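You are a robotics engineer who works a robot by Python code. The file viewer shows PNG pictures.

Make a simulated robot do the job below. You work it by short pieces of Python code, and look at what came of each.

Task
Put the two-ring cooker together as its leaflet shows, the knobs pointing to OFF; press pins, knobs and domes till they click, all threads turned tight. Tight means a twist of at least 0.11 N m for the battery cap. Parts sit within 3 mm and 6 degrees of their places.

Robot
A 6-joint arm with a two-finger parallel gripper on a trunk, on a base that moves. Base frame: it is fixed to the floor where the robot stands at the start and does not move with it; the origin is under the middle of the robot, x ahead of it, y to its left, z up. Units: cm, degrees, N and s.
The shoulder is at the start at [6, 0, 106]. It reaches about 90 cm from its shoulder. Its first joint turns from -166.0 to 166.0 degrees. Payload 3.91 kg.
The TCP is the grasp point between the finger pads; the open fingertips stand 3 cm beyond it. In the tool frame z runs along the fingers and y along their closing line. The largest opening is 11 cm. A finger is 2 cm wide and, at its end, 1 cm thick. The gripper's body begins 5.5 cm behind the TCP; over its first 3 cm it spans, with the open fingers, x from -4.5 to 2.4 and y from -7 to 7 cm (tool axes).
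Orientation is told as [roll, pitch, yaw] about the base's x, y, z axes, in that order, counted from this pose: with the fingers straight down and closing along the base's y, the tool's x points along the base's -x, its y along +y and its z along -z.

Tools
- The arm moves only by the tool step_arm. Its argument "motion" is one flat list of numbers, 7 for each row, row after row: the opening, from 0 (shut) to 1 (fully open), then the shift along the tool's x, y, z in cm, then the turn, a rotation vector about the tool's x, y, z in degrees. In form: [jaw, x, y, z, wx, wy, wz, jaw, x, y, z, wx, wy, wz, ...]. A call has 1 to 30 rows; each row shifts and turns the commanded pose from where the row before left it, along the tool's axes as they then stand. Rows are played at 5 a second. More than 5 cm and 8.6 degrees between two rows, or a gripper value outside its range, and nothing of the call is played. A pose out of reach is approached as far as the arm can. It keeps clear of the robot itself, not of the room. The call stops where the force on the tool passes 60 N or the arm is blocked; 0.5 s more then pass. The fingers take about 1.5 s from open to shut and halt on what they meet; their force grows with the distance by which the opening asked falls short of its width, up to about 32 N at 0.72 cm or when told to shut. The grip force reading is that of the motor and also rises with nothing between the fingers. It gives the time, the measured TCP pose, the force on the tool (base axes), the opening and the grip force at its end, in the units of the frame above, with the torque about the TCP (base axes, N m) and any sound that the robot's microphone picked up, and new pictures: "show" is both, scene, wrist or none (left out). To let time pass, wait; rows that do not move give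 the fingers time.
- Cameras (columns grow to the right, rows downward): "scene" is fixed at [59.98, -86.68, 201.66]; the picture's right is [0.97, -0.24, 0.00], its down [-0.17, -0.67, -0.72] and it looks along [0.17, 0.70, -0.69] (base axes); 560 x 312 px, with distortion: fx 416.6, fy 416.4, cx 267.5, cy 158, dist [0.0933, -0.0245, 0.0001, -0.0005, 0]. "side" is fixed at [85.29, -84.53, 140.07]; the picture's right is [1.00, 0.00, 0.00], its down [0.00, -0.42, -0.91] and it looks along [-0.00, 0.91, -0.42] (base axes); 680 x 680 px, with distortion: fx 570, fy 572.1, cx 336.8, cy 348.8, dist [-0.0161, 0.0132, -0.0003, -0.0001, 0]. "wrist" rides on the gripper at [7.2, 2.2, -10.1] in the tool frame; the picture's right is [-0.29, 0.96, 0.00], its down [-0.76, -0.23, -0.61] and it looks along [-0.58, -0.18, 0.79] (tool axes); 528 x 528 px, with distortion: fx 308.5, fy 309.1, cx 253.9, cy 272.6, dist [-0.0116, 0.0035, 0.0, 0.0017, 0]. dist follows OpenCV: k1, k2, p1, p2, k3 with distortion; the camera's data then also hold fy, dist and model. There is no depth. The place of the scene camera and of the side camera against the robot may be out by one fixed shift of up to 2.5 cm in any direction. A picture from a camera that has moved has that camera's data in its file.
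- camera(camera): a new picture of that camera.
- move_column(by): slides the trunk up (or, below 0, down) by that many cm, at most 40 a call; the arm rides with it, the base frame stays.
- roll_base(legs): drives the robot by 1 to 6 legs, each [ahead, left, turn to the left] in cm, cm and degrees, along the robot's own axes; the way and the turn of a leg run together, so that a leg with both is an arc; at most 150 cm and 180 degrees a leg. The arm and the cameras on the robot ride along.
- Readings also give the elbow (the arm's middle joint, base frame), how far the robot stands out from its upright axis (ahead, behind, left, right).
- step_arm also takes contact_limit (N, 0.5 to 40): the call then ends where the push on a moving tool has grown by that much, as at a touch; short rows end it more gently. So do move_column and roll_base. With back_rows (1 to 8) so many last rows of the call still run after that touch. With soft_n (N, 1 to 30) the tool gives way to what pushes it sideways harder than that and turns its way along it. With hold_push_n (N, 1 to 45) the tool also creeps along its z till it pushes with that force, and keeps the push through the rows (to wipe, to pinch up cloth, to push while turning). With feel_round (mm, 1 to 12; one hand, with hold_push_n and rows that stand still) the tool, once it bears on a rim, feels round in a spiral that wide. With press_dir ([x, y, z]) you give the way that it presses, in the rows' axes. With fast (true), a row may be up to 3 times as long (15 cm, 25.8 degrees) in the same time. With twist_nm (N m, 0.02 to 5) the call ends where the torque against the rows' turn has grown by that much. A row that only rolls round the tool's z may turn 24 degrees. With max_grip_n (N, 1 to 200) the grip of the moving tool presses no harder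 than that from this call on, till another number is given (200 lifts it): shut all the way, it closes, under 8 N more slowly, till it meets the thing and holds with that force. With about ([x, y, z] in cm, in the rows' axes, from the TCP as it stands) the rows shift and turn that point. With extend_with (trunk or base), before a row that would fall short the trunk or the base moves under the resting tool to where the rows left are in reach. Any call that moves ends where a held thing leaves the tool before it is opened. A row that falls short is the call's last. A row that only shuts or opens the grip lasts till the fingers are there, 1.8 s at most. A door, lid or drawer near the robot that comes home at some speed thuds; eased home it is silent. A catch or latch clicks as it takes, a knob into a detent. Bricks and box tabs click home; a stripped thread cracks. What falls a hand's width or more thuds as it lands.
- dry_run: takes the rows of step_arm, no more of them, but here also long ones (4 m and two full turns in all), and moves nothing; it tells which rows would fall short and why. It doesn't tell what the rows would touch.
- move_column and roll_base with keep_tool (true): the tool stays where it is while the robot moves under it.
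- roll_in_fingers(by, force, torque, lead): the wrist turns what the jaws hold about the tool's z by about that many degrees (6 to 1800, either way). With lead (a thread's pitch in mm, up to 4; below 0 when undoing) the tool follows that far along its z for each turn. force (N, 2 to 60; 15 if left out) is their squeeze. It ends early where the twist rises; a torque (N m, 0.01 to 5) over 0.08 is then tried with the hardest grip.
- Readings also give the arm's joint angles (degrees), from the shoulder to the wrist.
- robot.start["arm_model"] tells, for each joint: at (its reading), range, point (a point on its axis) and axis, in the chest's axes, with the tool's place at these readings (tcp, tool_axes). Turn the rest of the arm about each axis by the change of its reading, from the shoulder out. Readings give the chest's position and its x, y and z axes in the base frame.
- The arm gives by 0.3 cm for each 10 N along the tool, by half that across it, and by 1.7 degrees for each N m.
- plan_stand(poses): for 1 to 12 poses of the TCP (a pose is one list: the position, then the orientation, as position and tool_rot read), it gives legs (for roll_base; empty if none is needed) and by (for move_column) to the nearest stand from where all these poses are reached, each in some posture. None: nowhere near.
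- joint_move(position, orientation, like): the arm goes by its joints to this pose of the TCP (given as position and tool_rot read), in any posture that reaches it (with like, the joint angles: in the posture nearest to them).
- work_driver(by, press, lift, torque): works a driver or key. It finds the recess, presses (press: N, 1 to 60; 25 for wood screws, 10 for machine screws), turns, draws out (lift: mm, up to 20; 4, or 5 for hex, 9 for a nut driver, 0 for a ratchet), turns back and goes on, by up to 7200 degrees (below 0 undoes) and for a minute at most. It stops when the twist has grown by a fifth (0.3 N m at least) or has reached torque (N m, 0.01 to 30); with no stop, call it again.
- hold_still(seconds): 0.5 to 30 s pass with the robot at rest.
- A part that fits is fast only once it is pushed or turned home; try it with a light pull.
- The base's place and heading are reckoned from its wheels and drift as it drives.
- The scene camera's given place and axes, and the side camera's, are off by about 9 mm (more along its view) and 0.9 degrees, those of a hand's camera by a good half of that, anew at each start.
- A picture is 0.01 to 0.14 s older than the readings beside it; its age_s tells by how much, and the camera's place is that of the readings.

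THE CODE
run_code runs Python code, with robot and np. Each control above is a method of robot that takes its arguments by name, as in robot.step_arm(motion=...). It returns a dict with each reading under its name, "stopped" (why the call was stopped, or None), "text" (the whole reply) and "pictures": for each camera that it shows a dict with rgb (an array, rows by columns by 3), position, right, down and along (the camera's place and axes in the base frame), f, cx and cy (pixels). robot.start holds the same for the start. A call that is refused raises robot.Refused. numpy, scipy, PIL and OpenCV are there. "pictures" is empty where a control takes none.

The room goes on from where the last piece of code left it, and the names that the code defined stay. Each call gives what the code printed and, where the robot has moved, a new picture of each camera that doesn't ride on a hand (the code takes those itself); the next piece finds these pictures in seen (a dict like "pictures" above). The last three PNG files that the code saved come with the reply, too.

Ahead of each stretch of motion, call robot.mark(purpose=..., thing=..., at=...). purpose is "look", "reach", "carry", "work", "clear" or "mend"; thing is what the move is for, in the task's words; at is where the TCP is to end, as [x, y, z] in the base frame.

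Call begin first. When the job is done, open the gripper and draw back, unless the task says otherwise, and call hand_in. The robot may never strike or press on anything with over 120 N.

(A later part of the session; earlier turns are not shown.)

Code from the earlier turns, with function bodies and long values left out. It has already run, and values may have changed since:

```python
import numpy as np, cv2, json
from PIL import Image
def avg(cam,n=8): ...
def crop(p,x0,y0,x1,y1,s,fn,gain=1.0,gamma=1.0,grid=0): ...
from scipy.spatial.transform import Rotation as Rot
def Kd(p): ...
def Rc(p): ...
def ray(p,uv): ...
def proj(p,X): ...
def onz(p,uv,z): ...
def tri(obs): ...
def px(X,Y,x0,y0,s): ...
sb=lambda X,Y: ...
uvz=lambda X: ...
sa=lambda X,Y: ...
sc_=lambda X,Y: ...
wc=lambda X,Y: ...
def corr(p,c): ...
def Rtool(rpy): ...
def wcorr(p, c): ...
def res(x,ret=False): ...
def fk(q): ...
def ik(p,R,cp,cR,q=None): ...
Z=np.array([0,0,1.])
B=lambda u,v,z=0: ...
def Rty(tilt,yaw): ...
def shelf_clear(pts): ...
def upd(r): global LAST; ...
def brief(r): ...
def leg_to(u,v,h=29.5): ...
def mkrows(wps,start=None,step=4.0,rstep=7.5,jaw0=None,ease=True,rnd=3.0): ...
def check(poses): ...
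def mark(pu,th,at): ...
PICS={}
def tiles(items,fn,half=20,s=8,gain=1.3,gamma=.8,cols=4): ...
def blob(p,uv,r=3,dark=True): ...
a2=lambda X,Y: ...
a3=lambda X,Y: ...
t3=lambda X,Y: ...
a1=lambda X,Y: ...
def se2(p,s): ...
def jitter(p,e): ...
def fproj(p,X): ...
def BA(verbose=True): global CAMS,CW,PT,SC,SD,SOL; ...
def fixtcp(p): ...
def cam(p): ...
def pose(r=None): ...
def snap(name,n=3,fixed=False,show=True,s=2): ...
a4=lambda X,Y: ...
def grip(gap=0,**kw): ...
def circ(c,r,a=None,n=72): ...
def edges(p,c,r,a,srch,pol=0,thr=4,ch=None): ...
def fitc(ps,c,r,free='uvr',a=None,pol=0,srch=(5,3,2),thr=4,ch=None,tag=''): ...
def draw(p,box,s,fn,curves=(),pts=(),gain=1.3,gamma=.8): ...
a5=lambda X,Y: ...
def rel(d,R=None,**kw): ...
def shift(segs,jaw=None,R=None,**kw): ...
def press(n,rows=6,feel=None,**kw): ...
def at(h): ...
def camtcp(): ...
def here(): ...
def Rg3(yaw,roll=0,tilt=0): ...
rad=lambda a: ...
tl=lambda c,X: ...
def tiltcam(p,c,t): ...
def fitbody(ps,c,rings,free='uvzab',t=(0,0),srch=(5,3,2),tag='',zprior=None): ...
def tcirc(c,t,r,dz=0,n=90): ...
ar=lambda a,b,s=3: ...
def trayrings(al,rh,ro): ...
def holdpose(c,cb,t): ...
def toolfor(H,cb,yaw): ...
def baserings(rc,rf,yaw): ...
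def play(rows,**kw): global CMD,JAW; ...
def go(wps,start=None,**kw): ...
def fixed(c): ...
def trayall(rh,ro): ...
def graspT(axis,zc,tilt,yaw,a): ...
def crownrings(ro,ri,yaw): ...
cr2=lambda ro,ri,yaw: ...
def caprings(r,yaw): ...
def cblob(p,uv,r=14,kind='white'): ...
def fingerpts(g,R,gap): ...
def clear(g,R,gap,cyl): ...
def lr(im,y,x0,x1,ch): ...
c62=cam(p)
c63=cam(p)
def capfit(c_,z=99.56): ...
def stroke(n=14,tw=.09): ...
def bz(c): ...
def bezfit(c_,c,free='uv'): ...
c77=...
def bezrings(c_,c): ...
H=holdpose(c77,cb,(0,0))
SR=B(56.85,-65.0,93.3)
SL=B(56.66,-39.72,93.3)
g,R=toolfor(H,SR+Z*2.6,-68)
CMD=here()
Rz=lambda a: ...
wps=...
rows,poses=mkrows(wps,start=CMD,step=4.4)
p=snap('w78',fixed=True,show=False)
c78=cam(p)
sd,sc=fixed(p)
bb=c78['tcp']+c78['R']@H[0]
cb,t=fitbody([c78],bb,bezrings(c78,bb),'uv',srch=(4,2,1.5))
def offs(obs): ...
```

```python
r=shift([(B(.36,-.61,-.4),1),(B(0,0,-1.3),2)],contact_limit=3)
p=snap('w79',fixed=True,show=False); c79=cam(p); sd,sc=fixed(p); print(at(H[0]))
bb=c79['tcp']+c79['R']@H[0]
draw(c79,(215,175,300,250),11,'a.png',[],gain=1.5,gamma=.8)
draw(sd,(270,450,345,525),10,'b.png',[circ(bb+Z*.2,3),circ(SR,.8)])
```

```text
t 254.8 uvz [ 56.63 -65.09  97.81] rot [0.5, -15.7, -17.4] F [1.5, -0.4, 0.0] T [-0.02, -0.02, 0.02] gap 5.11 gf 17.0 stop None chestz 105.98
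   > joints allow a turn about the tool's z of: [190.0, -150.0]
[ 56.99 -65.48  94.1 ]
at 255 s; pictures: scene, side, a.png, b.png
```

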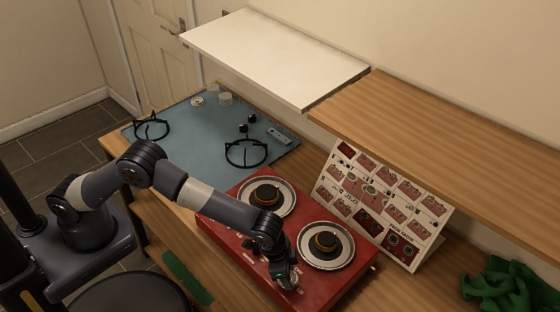

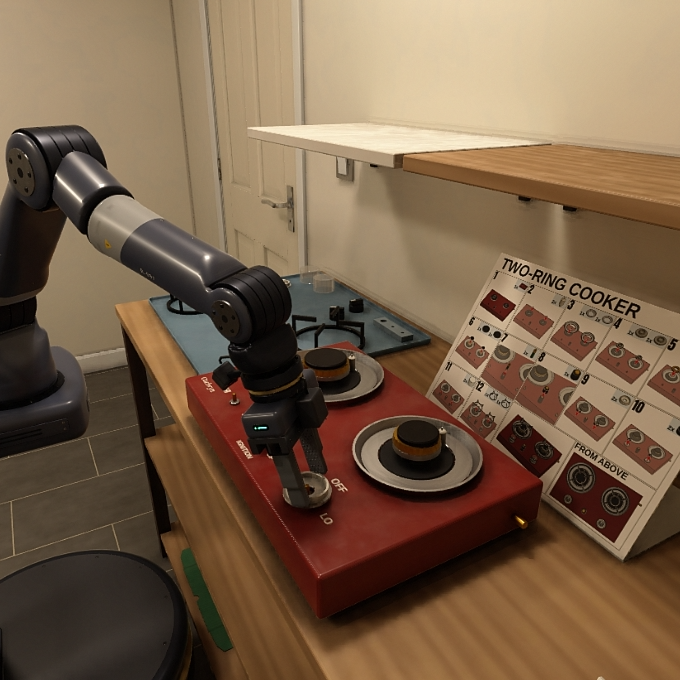

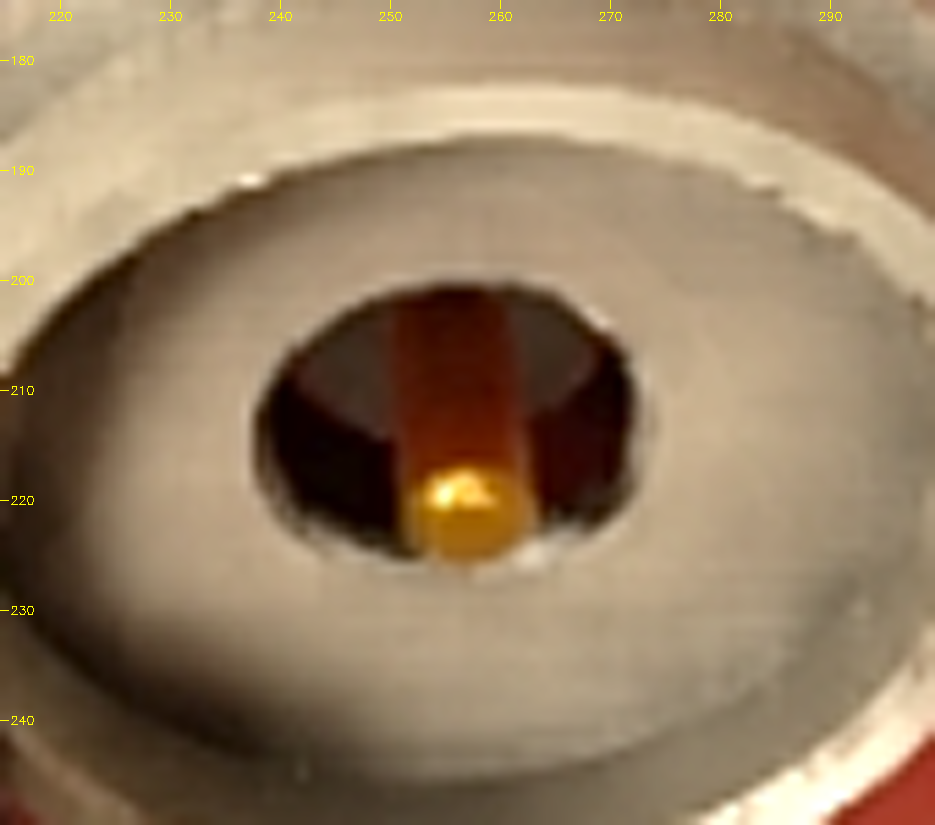

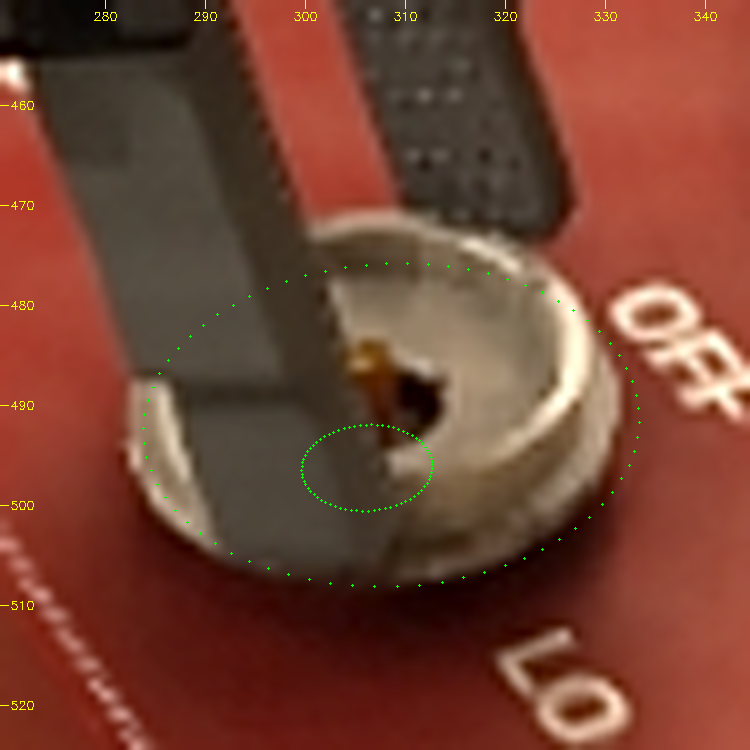

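```python
r=shift([(B(.01,.11,-.1),1),(B(0,0,-1.1),6)],contact_limit=3)
p=snap('w80',fixed=True,show=False); c80=cam(p); sd,sc=fixed(p); print(at(H[0]))
bb=c80['tcp']+c80['R']@H[0]
draw(c80,(180,140,330,270),6,'a.png',[],gain=1.4,gamma=.8)
draw(sd,(270,450,345,525),10,'b.png',[circ(SR+Z*.2,3)])
```

```text
t 256.7 uvz [ 56.55 -65.13  97.18] rot [0.5, -15.7, -17.4] F [0.2, -0.6, 0.0] T [0.0, 0.0, 0.01] gap 5.11 gf 17.4 stop stopped in row 7: the force on the tool changed by as much as was asked; the commanded pose now lies on the row's line, as far along as the tool got chestz 105.98
   > joints allow a turn about the tool's z of: [190.0, -150.0]
   > stopped in row 7: the force on the tool changed by as much as was asked; the commanded pose now lies on the row's line, as far along as the tool got
[ 56.98 -65.5   93.38]
at 257 s; pictures: scene, side, a.png, b.png
```

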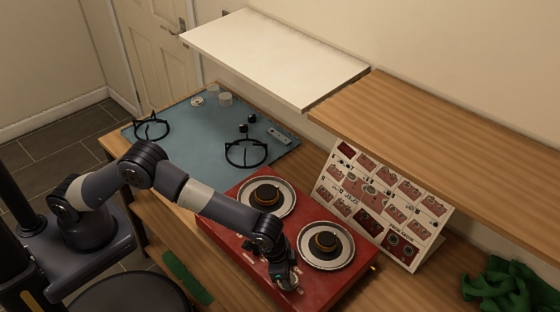

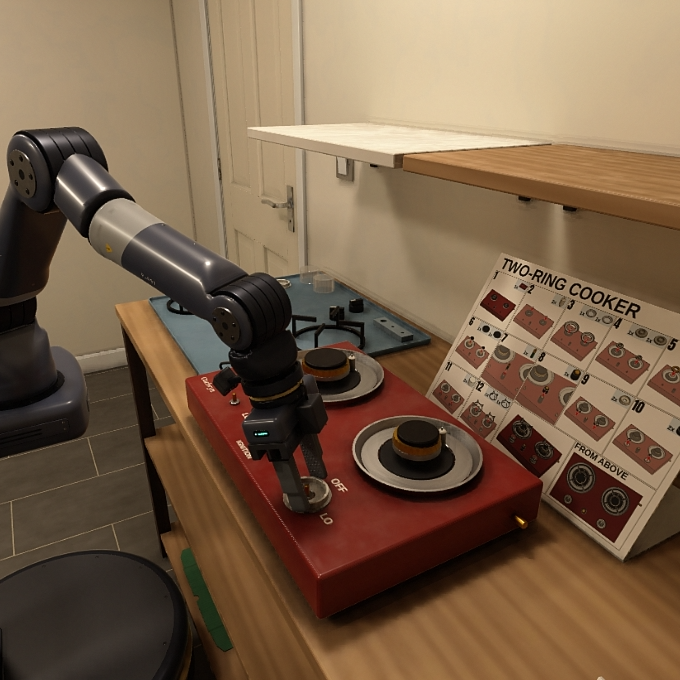

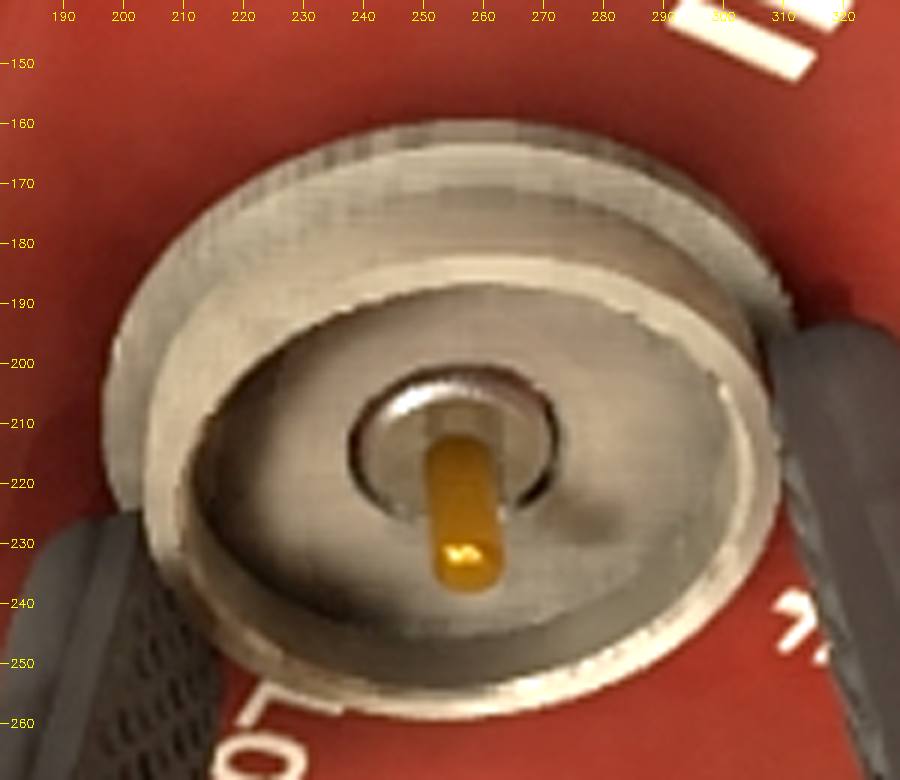

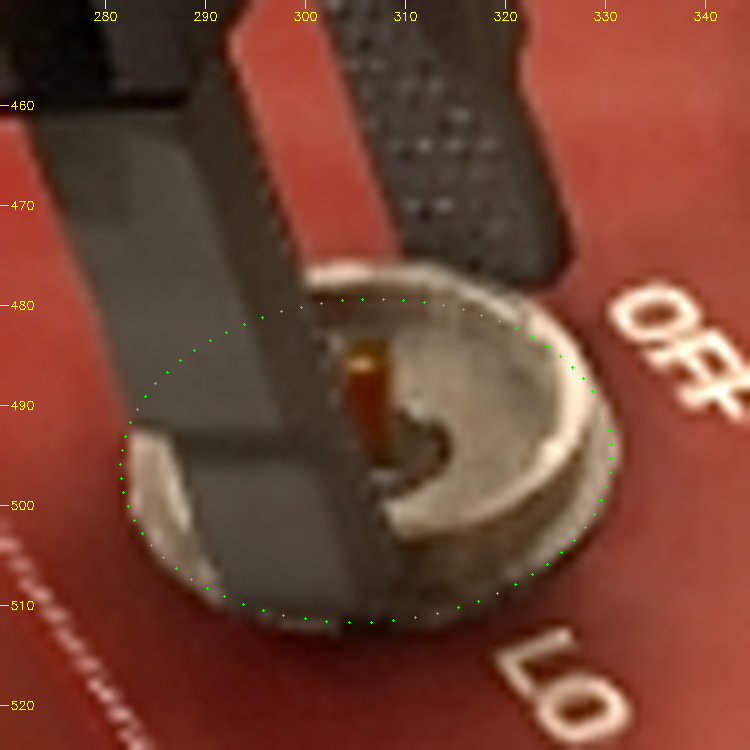

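```python
mark('clear','bezel',list(here()[0]+Z*5))
r=grip(6.8)
p=snap('w81',show=False)
BZ2=B(93.68,28.45,86.3)
g,R=graspT(BZ2,86.6,25,28,.45); print(uvz(g),check([(g,R)]))
pre=g-R[:,2]*2.6
CMD=here()
wps=[(CMD[0]+B(.5,.5,4.5),None,6.8),(B(63,-52,105),Rg3(-38,0,16),6.8),(B(68,-26,104),Rg3(-15,0,19),6.8),(B(82,12,98),Rg3(18,0,23),6.8),(pre+B(-2.2,-2.2,1.8),R,6.8),(pre,R,6.8)]
go(wps,dry=True,step=4.5)
rows,poses=mkrows(wps,start=CMD,step=4.5)
print(min(clear(p_,R_,6.8,[(B(56.8,-52.3,0),1.75,99.4)])[0][0] for p_,R_ in poses))
mark('reach','bezel',list(g))
r=go(wps,step=4.5)
p=snap('w82',fixed=True,show=False); c82=cam(p); sd,sc=fixed(p)
cv,t1,t3_=bezfit(c82,BZ2,'uvr')
draw(c82,(150,90,380,290),4,'a.png',cv,gain=1.1,gamma=1)
draw(sd,(270,450,345,525),10,'b.png',[circ(SR+Z*.2,3)])
```

```text
t 257.3 uvz [ 56.7  -64.99  97.18] rot [0.4, -15.6, -17.4] F [-0.3, -0.2, -0.1] T [-0.02, -0.03, 0.02] gap 6.86 gf 0.1 stop None chestz 105.98
   > mean force: [-0.13, -0.2, 0.38]
   > joints allow a turn about the tool's z of: [190.0, -150.0]
[92.93 28.05 89.72] (np.float64(11.191867344020686), np.float64(1.3138013746957906e-11), np.float64(21.04325705175961), array([-27.38,  77.99,  21.04,  -0.14,  55.99,   0.17]))
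rows 25 shelf 6.4 ikerr 0.00 minq3 27 q [-27.39  73.3   26.56  -0.15  55.17   0.17]
3.31
rows 25 shelf 6.4 ikerr 0.00 minq3 27 q [-27.39  73.3   26.56  -0.15  55.17   0.17]
t 263.4 uvz [92.   27.54 91.38] rot [-0.8, -24.8, 57.6] F [0.7, -0.3, -0.3] T [-0.01, 0.01, 0.02] gap 6.86 gf 0.0 stop None chestz 106.11
   > joints allow a turn about the tool's z of: [170.0, -170.0]
   miss [ 0.06  0.05 -0.79] [-0.59 -0.49 -0.26]
fit rim outer far [93.8  28.46 87.35  2.59] n 54 med 0.1
fit hole [93.87 28.48 86.4   0.88] n 120 med 0.19
fit rim inner [93.68 28.42 87.35  2.25] n 120 med 0.15
at 263 s; pictures: scene, side, a.png, b.png
```

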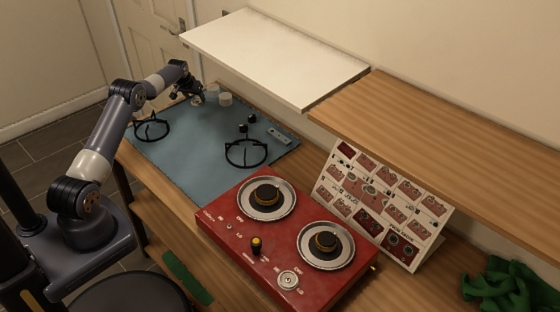

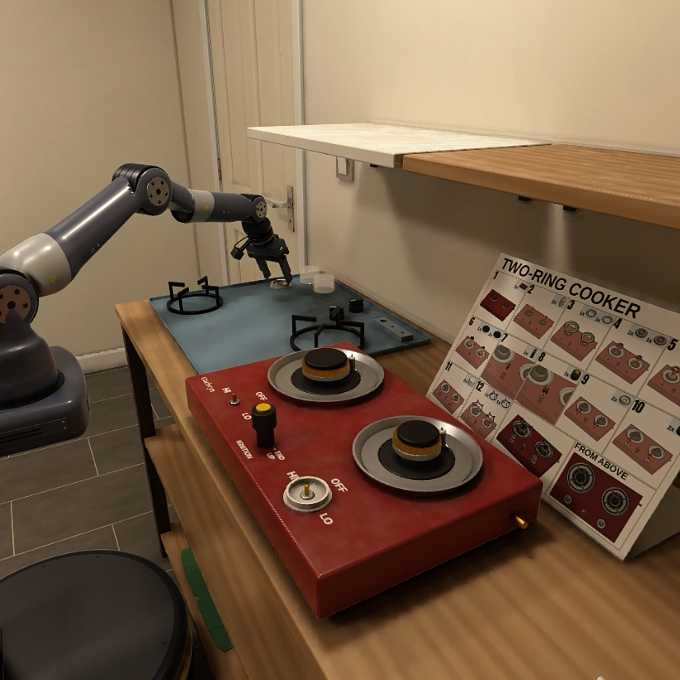

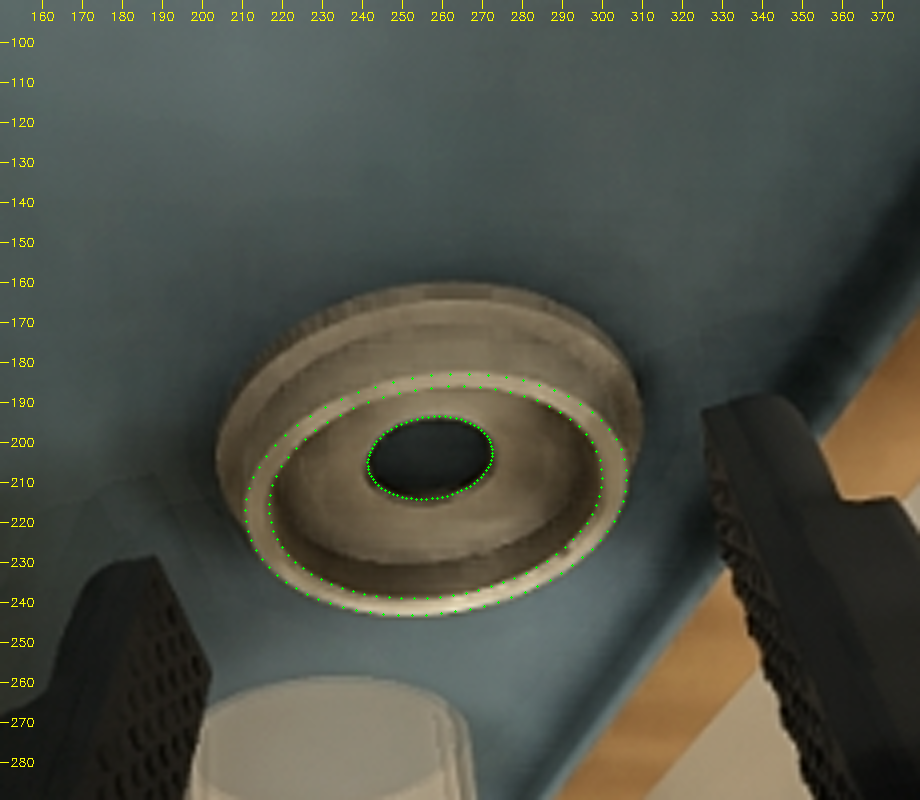

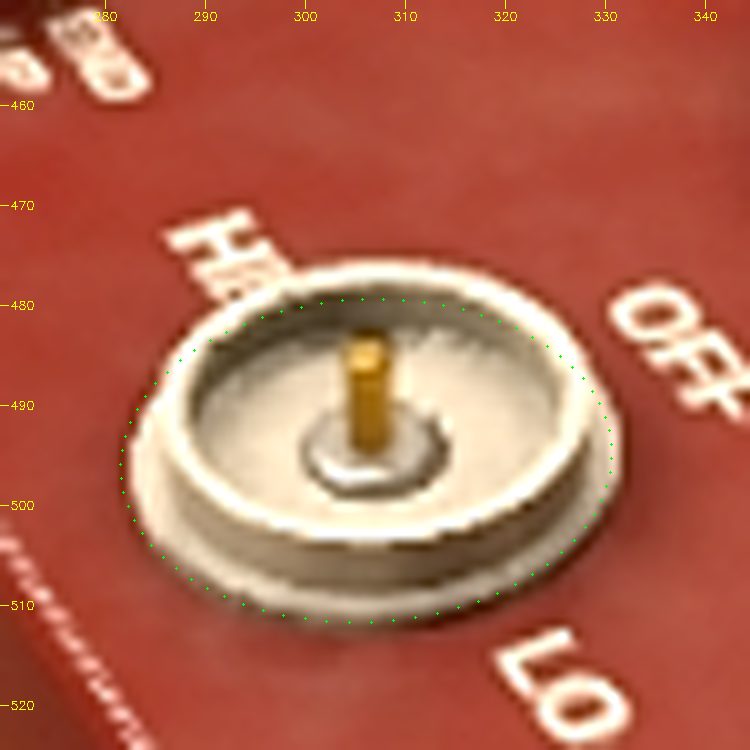

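```python
BZ2=B(93.76,28.45,86.3)
g,R=graspT(BZ2,86.66,25,28,.4)
d=g-here()[0]; print(uvz(d))
r=shift([(d*[.8,.8,.6],1),(d*[.2,.2,.4],1)],jaw=6.5)
p=snap('w83',show=False); c83=cam(p)
cv,t1,t3_=bezfit(c83,BZ2,'uvr'); print(tl(c83,t1))
if abs(tl(c83,t1)[1])<.3:
    r=grip(0,max_grip_n=20)
    p=snap('w84',show=False); c84=cam(p)
    a=draw(c83,(160,130,360,290),3,'a.png',cv,gain=1.1,gamma=1); b=crop(c84,160,130,360,290,3,'a.png',1.1,1,10)
    Image.fromarray(np.hstack([a,b])).save('a.png')
    cb,t=fitbody([c84],t1-Z*1.05,bezrings(c84,t1),'uvz',srch=(4,2,1.5)); print(tl(c84,cb))
    cb,t=fitbody([c84],cb,bezrings(c84,t1),'uvzab',srch=(4,2,1.5)); print(tl(c84,cb))
```

```text
[ 1.03  0.48 -1.51]
t 264.3 uvz [93.01 28.11 90.02] rot [-0.7, -24.8, 57.5] F [0.0, -0.8, -0.2] T [-0.01, 0.0, -0.01] gap 6.52 gf 0.1 stop None chestz 106.11
   > joints allow a turn about the tool's z of: [170.0, -170.0]
fit rim outer far [93.79 28.63 87.35  2.61] n 54 med 0.13
fit hole [93.88 28.66 86.4   0.88] n 120 med 0.17
fit rim inner [93.68 28.59 87.35  2.26] n 116 med 0.19
[0.34 0.15 2.57]
t 265.6 uvz [93.19 27.99 89.95] rot [-0.7, -25.1, 57.5] F [-0.9, 0.3, 0.6] T [-0.03, 0.0, -0.03] gap 5.09 gf 18.6 stop None chestz 106.12
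   > mean force: [-0.13, -0.07, 0.22]
   > joints allow a turn about the tool's z of: [170.0, -170.0]
body  [94.14 28.44 86.15  0.    0.  ] n 133 med 0.18
[ 0.75 -0.03  3.75]
body  [94.19 28.46 86.06  0.69 -2.69] n 174 med 0.51
[ 0.73 -0.04  3.85]
at 266 s; pictures: scene, side, a.png
```

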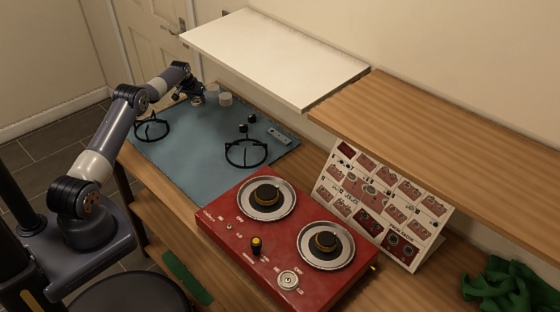

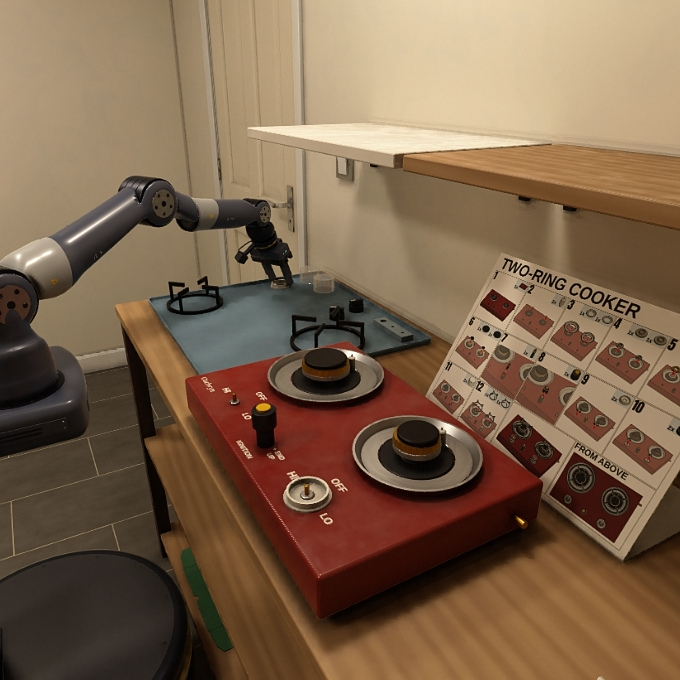

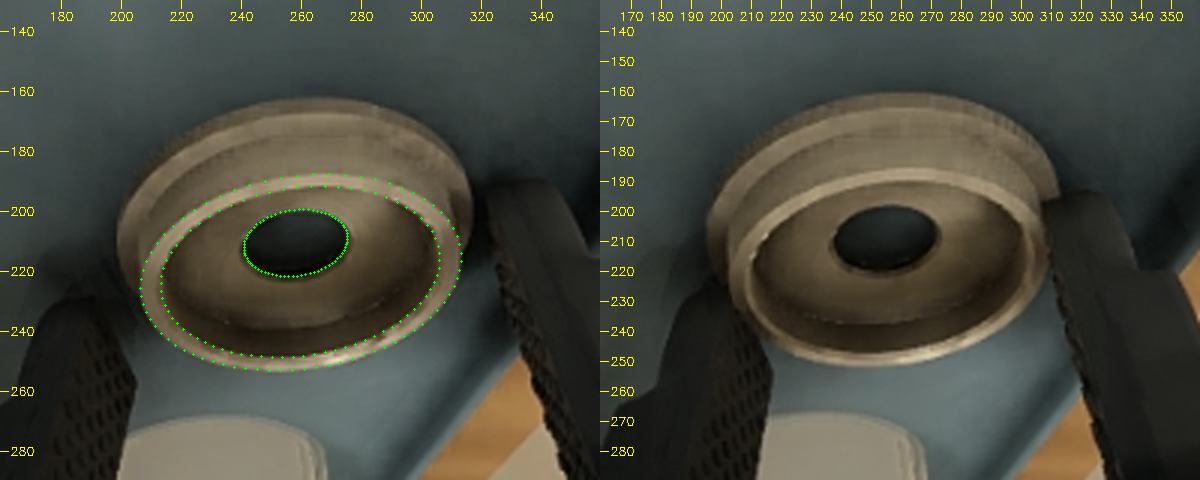

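```python
cb,t=fitbody([c84],B(93.9,28.4,86.33),bezrings(c84,t1),'uv',srch=(4,2,1.5)); print(tl(c84,cb))
H=holdpose(c84,cb,(0,0))
g,R=toolfor(H,SL+Z*2.7,-68); print(uvz(g))
CMD=here()
wps=[(CMD[0]+B(-.7,-.3,3.5),None,0),(B(82,14,99),Rz(-8)@CMD[1],0),(B(63,-20,103),Rz(-45)@CMD[1],0),(g+B(.7,3.5,2.2),R,0),(g,R,0)]
go(wps,dry=True,step=4.4)
rows,poses=mkrows(wps,start=CMD,step=4.4)
print(np.array([uvz(p_+R_@H[0]) for p_,R_ in poses]).round(1).tolist())
mark('carry','bezel',list(g-Z*2.7))
r=go(wps,step=4.4)
p=snap('w85',fixed=True,show=False); c85=cam(p); sd,sc=fixed(p); print(at(H[0]))
bb=c85['tcp']+c85['R']@H[0]
cb,t=fitbody([c85],bb,bezrings(c85,bb),'uv',srch=(4,2,1.5)); print(tl(c85,cb))
draw(c85,(180,120,340,280),6,'a.png',[circ(cb+Z*1.05,2.6),circ(cb+Z*.1,.88),circ(SL,.8),circ(SL+Z*1.8,.3)],gain=1.5,gamma=.7)
draw(sd,(200,355,270,420),11,'b.png',[circ(cb+Z*.2,3),circ(SL+Z*.4,.8)])
```

```text
body  [93.91 28.38 86.33  0.    0.  ] n 144 med 0.44
[0.88 0.01 3.49]
[ 56.16 -39.26  99.53]
rows 20 shelf 5.9 ikerr 0.00 minq3 23 q [ 47.86  21.43 106.46   5.2   27.27 -11.08]
[[93.4, 28.1, 88.5], [91.5, 25.8, 90.8], [89.0, 22.5, 92.1], [86.5, 19.3, 93.4], [84.0, 16.0, 94.7], [81.7, 12.5, 95.7], [79.6, 8.7, 96.1], [77.5, 4.9, 96.6], [75.4, 1.1, 97.0], [73.3, -2.7, 97.4], [71.2, -6.5, 97.9], [69.1, -10.3, 98.3], [67.0, -14.1, 98.8], [64.9, -17.9, 99.2], [63.0, -21.9, 99.3], [61.4, -25.9, 99.0], [59.8, -30.0, 98.7], [58.2, -34.1, 98.4], [57.0, -37.9, 97.1], [56.7, -39.7, 96.0]]
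rows 20 shelf 5.9 ikerr 0.00 minq3 23 q [ 47.86  21.43 106.46   5.2   27.27 -11.08]
t 270.7 uvz [ 56.52 -39.73  99.56] rot [-0.9, -25.0, -10.3] F [-0.5, -0.4, -0.3] T [0.0, -0.04, 0.02] gap 5.08 gf 18.3 stop None chestz 105.95
   > joints allow a turn about the tool's z of: [180.0, -160.0]
   miss [ 0.35 -0.47  0.06] [-0.17  0.11  0.08]
[ 57.   -40.2   96.05]
body  [ 56.95 -40.18  96.08   0.     0.  ] n 157 med 0.54
[0.91 0.   3.47]
at 271 s; pictures: scene, side, a.png, b.png
```

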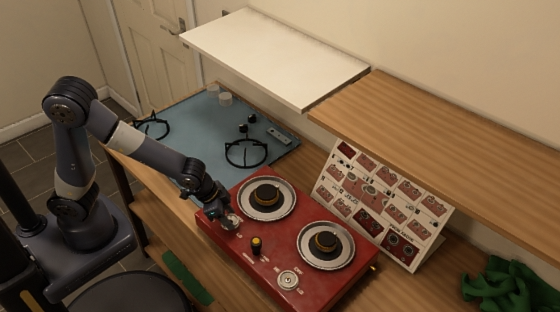

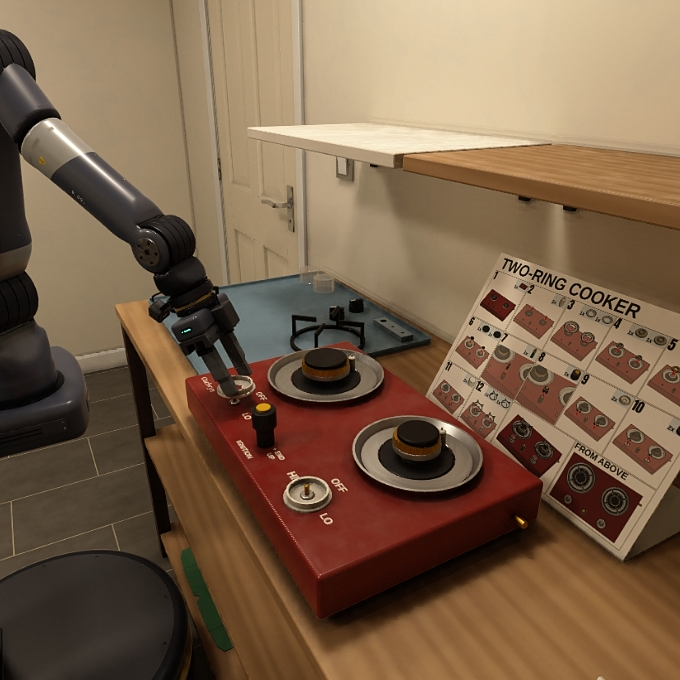

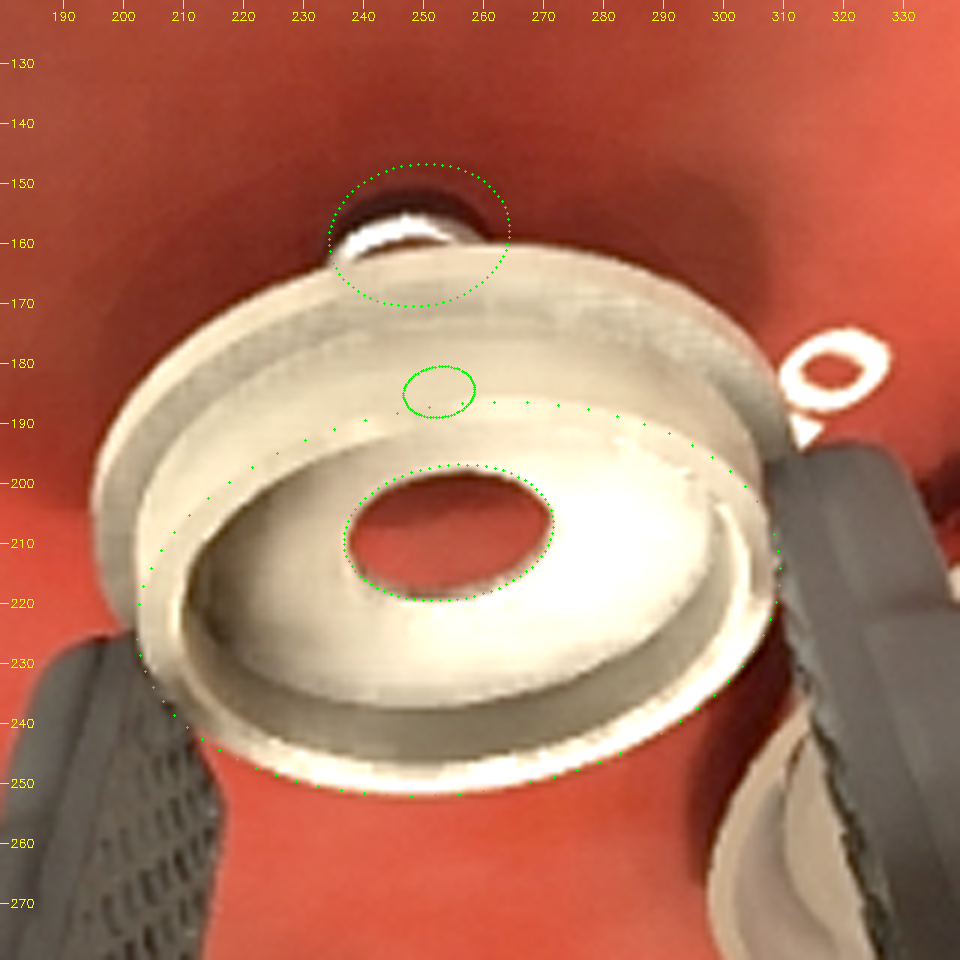

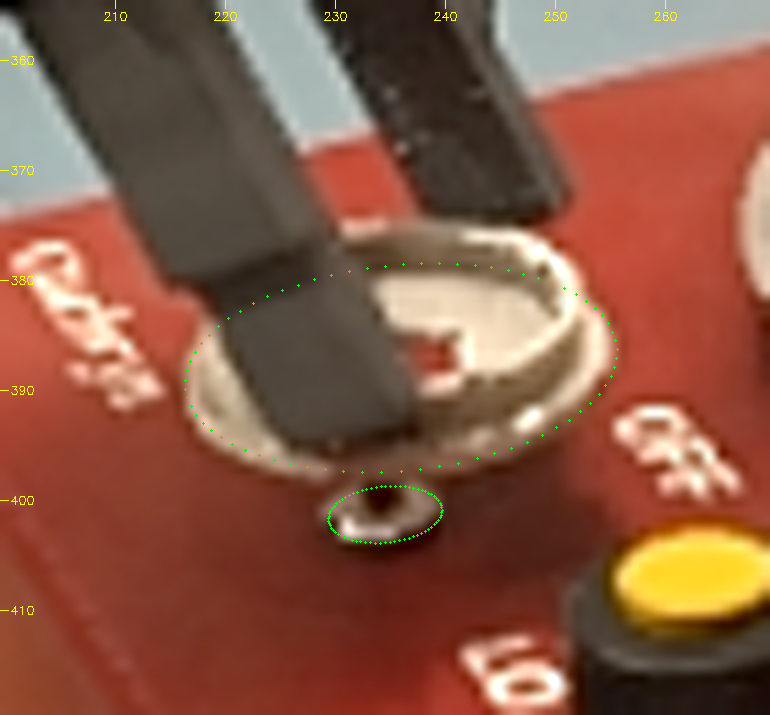

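```python
tc,_=fitc(c85,SL,.8,'uv',a=ar(70,185),pol=1,tag='collar foot',ch=[1,0,0],srch=(6,3,2))
d=offs([(c85,cb,0,tc,0),(sd,(236.1,387.8),96.25,(234.2,401.3),93.7)])
```

```text
fit collar foot [ 56.71 -39.97  93.3    0.8 ] n 39 med 0.17
  held [ 56.95 -40.18  96.08] target [ 56.71 -39.97  93.3 ] across -0.05 along -0.31
  held [ 56.95 -40.17  96.25] target [ 56.61 -39.71  93.7 ] across 0.46 along 0.34
  shift [-0.37  0.37  0.  ]
at 271 s; pictures: none, as the robot has not moved
```

```python
r=shift([(B(-.35,.33,-.45),1),(B(0,0,-1.45),2)],contact_limit=3)
p=snap('w86',fixed=True,show=False); c86=cam(p); sd,sc=fixed(p); print(at(H[0]))
bb=c86['tcp']+c86['R']@H[0]
draw(c86,(215,175,300,250),11,'a.png',[],gain=1.1,gamma=.9)
draw(sd,(200,360,270,425),11,'b.png',[circ(SL+Z*.4,.8)])
```

```text
t 272.1 uvz [ 56.   -39.25  97.63] rot [-0.9, -25.0, -10.3] F [0.4, -1.0, -0.7] T [-0.01, 0.01, 0.01] gap 5.08 gf 18.6 stop None chestz 105.95
   > joints allow a turn about the tool's z of: [180.0, -160.0]
[ 56.57 -39.74  94.02]
at 272 s; pictures: scene, side, a.png, b.png
```

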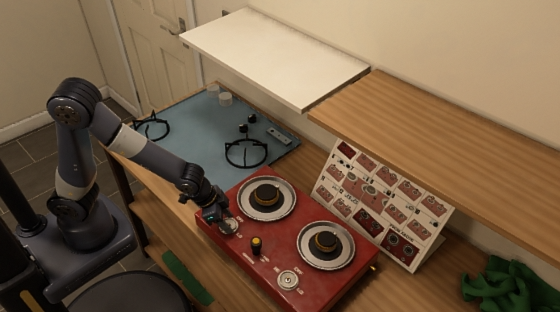

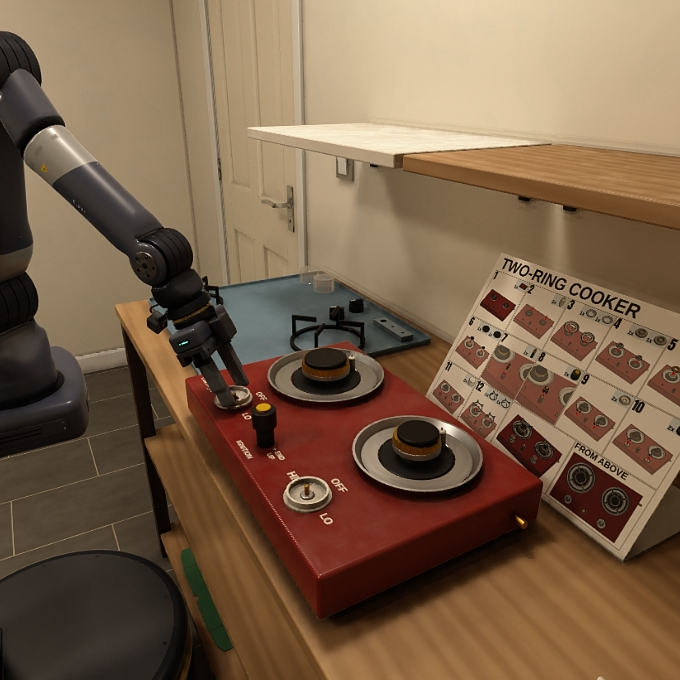

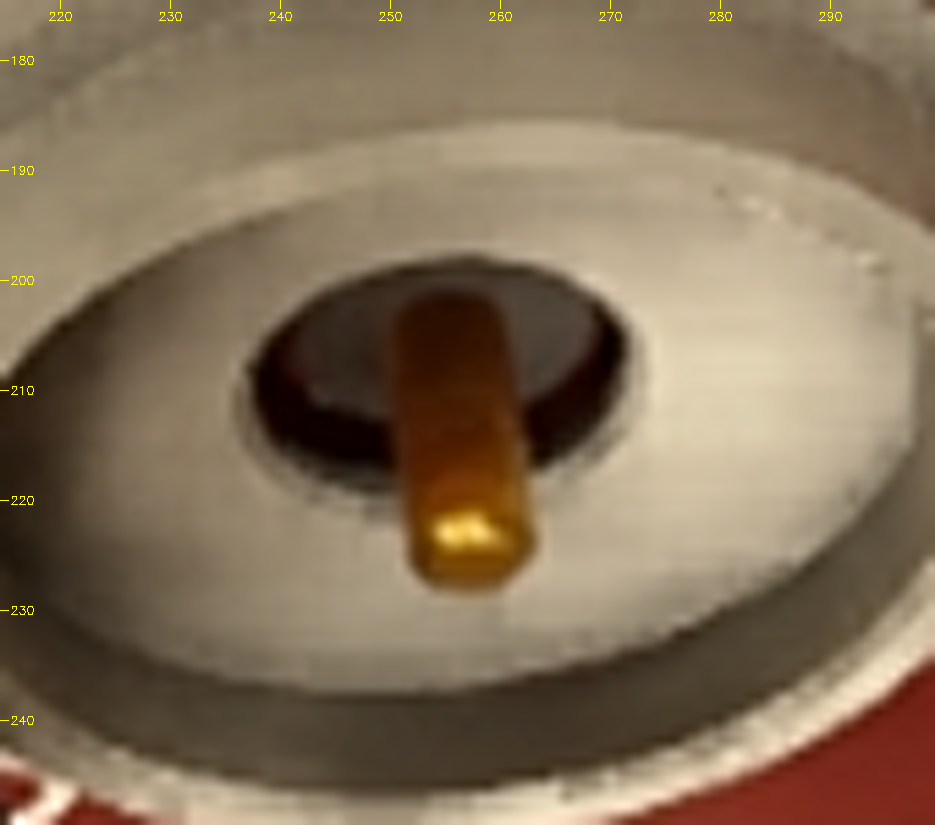

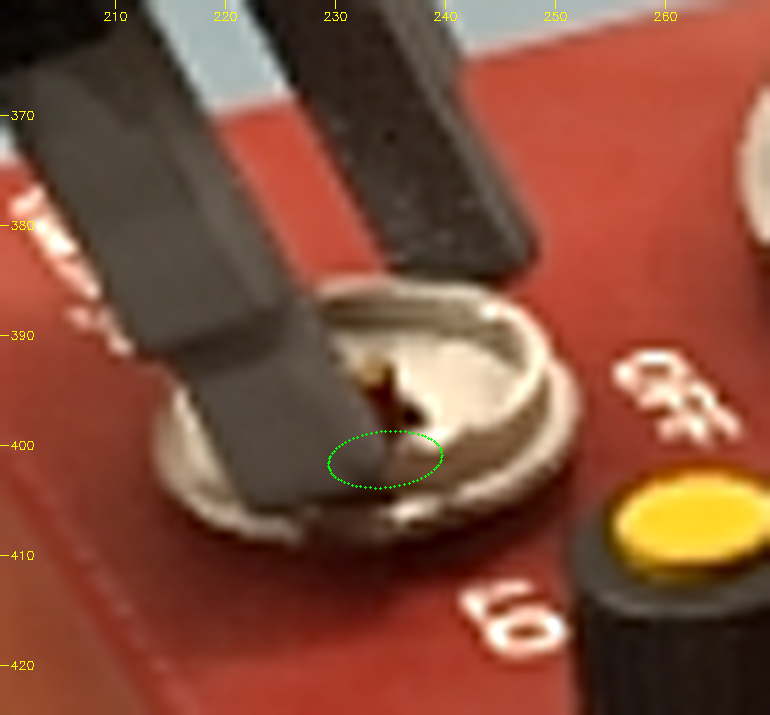

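```python
r=shift([(B(.14,-.055,-.1),1),(B(0,0,-1.1),6)],contact_limit=3)
p=snap('w87',fixed=True,show=False); c87=cam(p); sd,sc=fixed(p); print(at(H[0]))
draw(c87,(180,140,330,270),6,'a.png',[],gain=1.1,gamma=.9)
draw(sd,(200,360,270,425),11,'b.png',[circ(SL+Z*.2,3)])
```

```text
t 273.9 uvz [ 56.05 -39.35  97.02] rot [-0.9, -25.0, -10.3] F [0.2, 0.1, 0.8] T [0.0, -0.05, 0.01] gap 5.08 gf 19.0 stop stopped in row 7: the force on the tool changed by as much as was asked; the commanded pose now lies on the row's line, as far along as the tool got chestz 105.95
   > joints allow a turn about the tool's z of: [180.0, -160.0]
   > stopped in row 7: the force on the tool changed by as much as was asked; the commanded pose now lies on the row's line, as far along as the tool got
[ 56.61 -39.78  93.5 ]
at 274 s; pictures: scene, side, a.png, b.png
```

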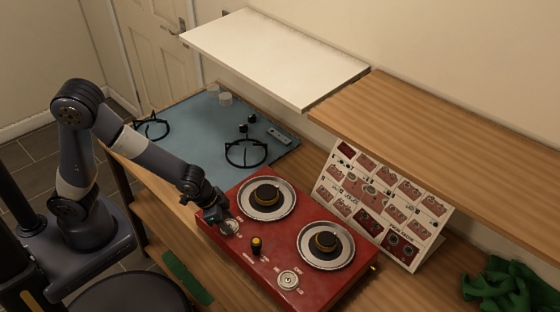

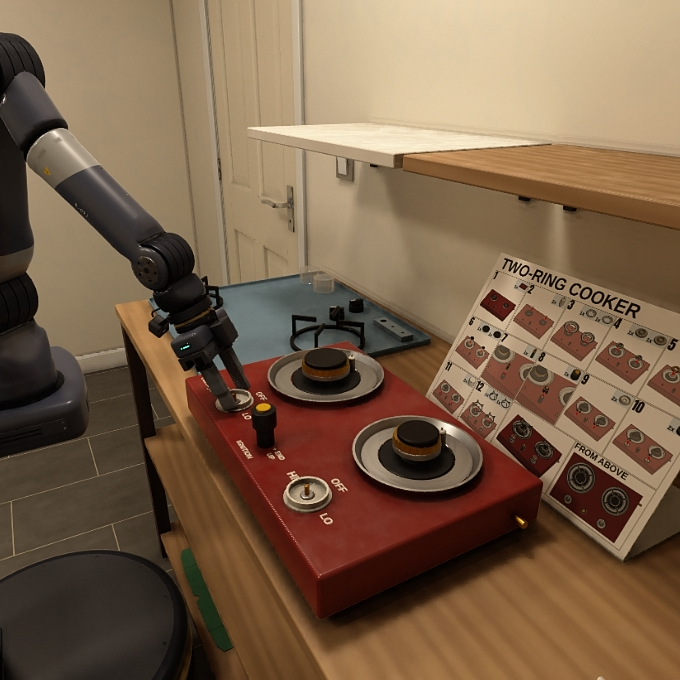

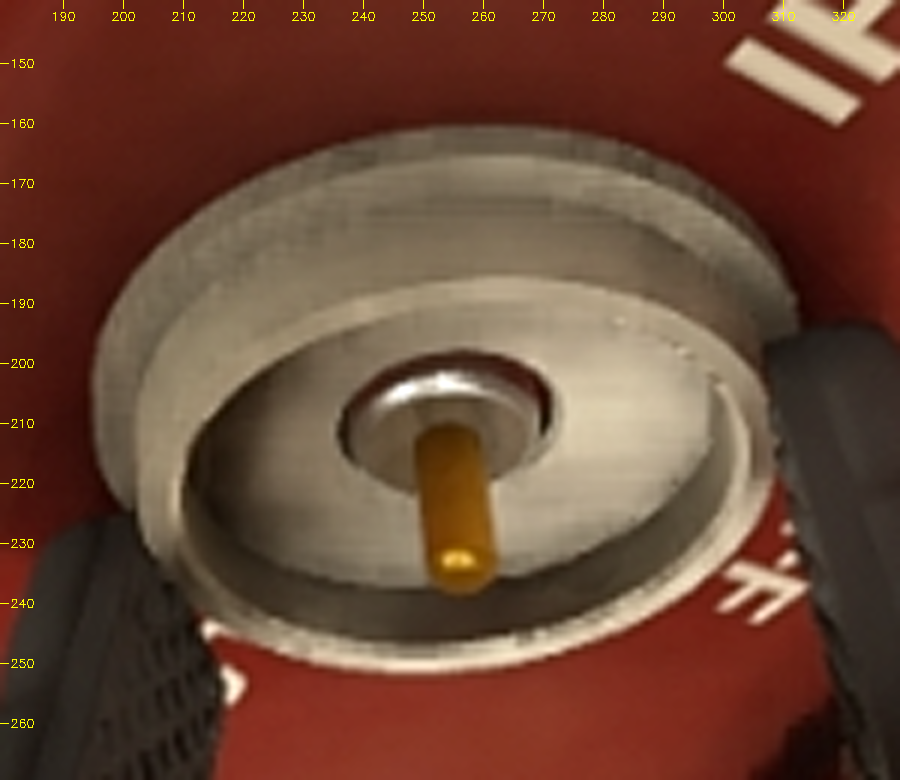

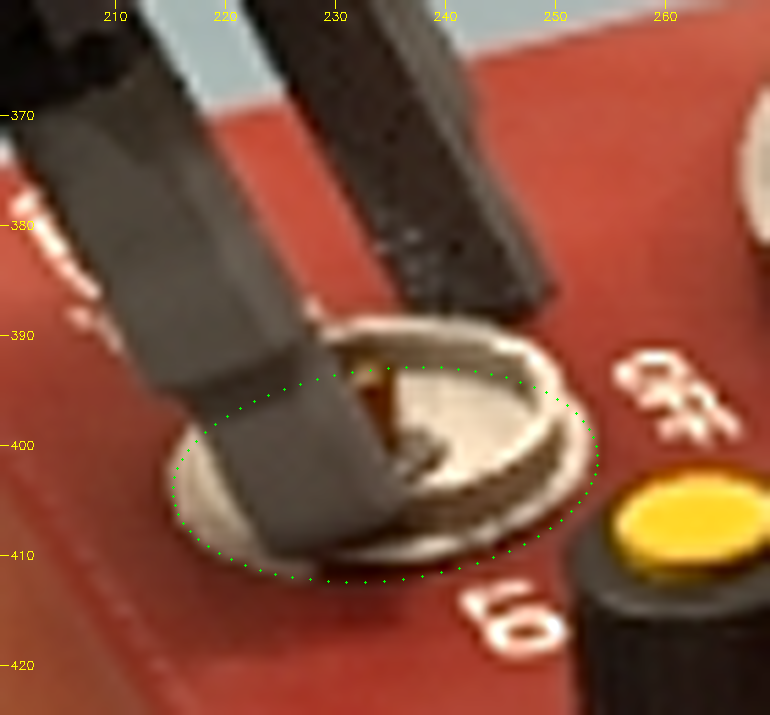

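```python
mark('clear','bezel',list(here()[0]+Z*5))
r=grip(6.6)
p=snap('w88',show=False)
for k in PICS:
    try:
        q_=cam(PICS[k]); out=[]
        for X in(B(96.1,-.85,88.5),B(103,1.5,88.5)):
            d=(X-q_['position'])@q_['along']; q=fproj(q_,X)[0]
            out.append((round(d,1),q.round().tolist()) if d>0 and 0<q[0]<528 and 0<q[1]<330 else None)
        if any(out): print(k,out)
    except Exception as e: pass
c48=cam(PICS['w48'])
crop(c62,250,0,450,220,5,'a.png',1.7,.65,10); crop(c48,240,80,400,250,6,'b.png',1.7,.65,10); crop(c63,290,0,528,260,4,'c.png',1.7,.65,10)
```

```text
t 274.4 uvz [ 56.1  -39.15  97.04] rot [-0.9, -25.0, -10.3] F [-0.8, -0.2, -0.4] T [0.01, -0.01, -0.01] gap 6.57 gf 0.0 stop None chestz 105.95
   > mean force: [0.23, -0.11, 0.29]
   > joints allow a turn about the tool's z of: [180.0, -160.0]
w1 [(np.float64(54.6), [383.0, 310.0]), None]
w2 [(np.float64(28.4), [457.0, 131.0]), (np.float64(34.1), [460.0, 174.0])]
w22 [(np.float64(43.1), [71.0, 275.0]), (np.float64(49.0), [84.0, 299.0])]
w23 [(np.float64(41.5), [64.0, 281.0]), (np.float64(47.5), [78.0, 306.0])]
w24 [(np.float64(42.4), [78.0, 273.0]), (np.float64(48.4), [90.0, 298.0])]
w28 [(np.float64(28.3), [244.0, 324.0]), None]
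w32 [(np.float64(24.6), [108.0, 330.0]), None]
w44 [(np.float64(16.8), [47.0, 235.0]), (np.float64(23.0), [120.0, 294.0])]
w45 [(np.float64(14.4), [18.0, 270.0]), (np.float64(20.6), [107.0, 324.0])]
w48 [(np.float64(19.5), [275.0, 154.0]), (np.float64(26.0), [297.0, 210.0])]
w49 [(np.float64(18.2), [75.0, 166.0]), (np.float64(24.8), [151.0, 221.0])]
w50 [None, (np.float64(12.8), [49.0, 221.0])]
w51 [None, (np.float64(11.9), [28.0, 248.0])]
w55 [None, (np.float64(14.6), [491.0, 85.0])]
w56 [None, (np.float64(12.8), [522.0, 110.0])]
w57 [None, (np.float64(12.9), [521.0, 114.0])]
w58 [None, (np.float64(14.1), [488.0, 78.0])]
w62 [(np.float64(10.3), [338.0, 56.0]), (np.float64(16.2), [380.0, 173.0])]
w63 [(np.float64(7.7), [357.0, 58.0]), (np.float64(13.6), [399.0, 197.0])]
w64 [(np.float64(7.8), [352.0, 64.0]), (np.float64(13.7), [396.0, 200.0])]
at 274 s; pictures: scene, side, a.png, b.png, c.png
```

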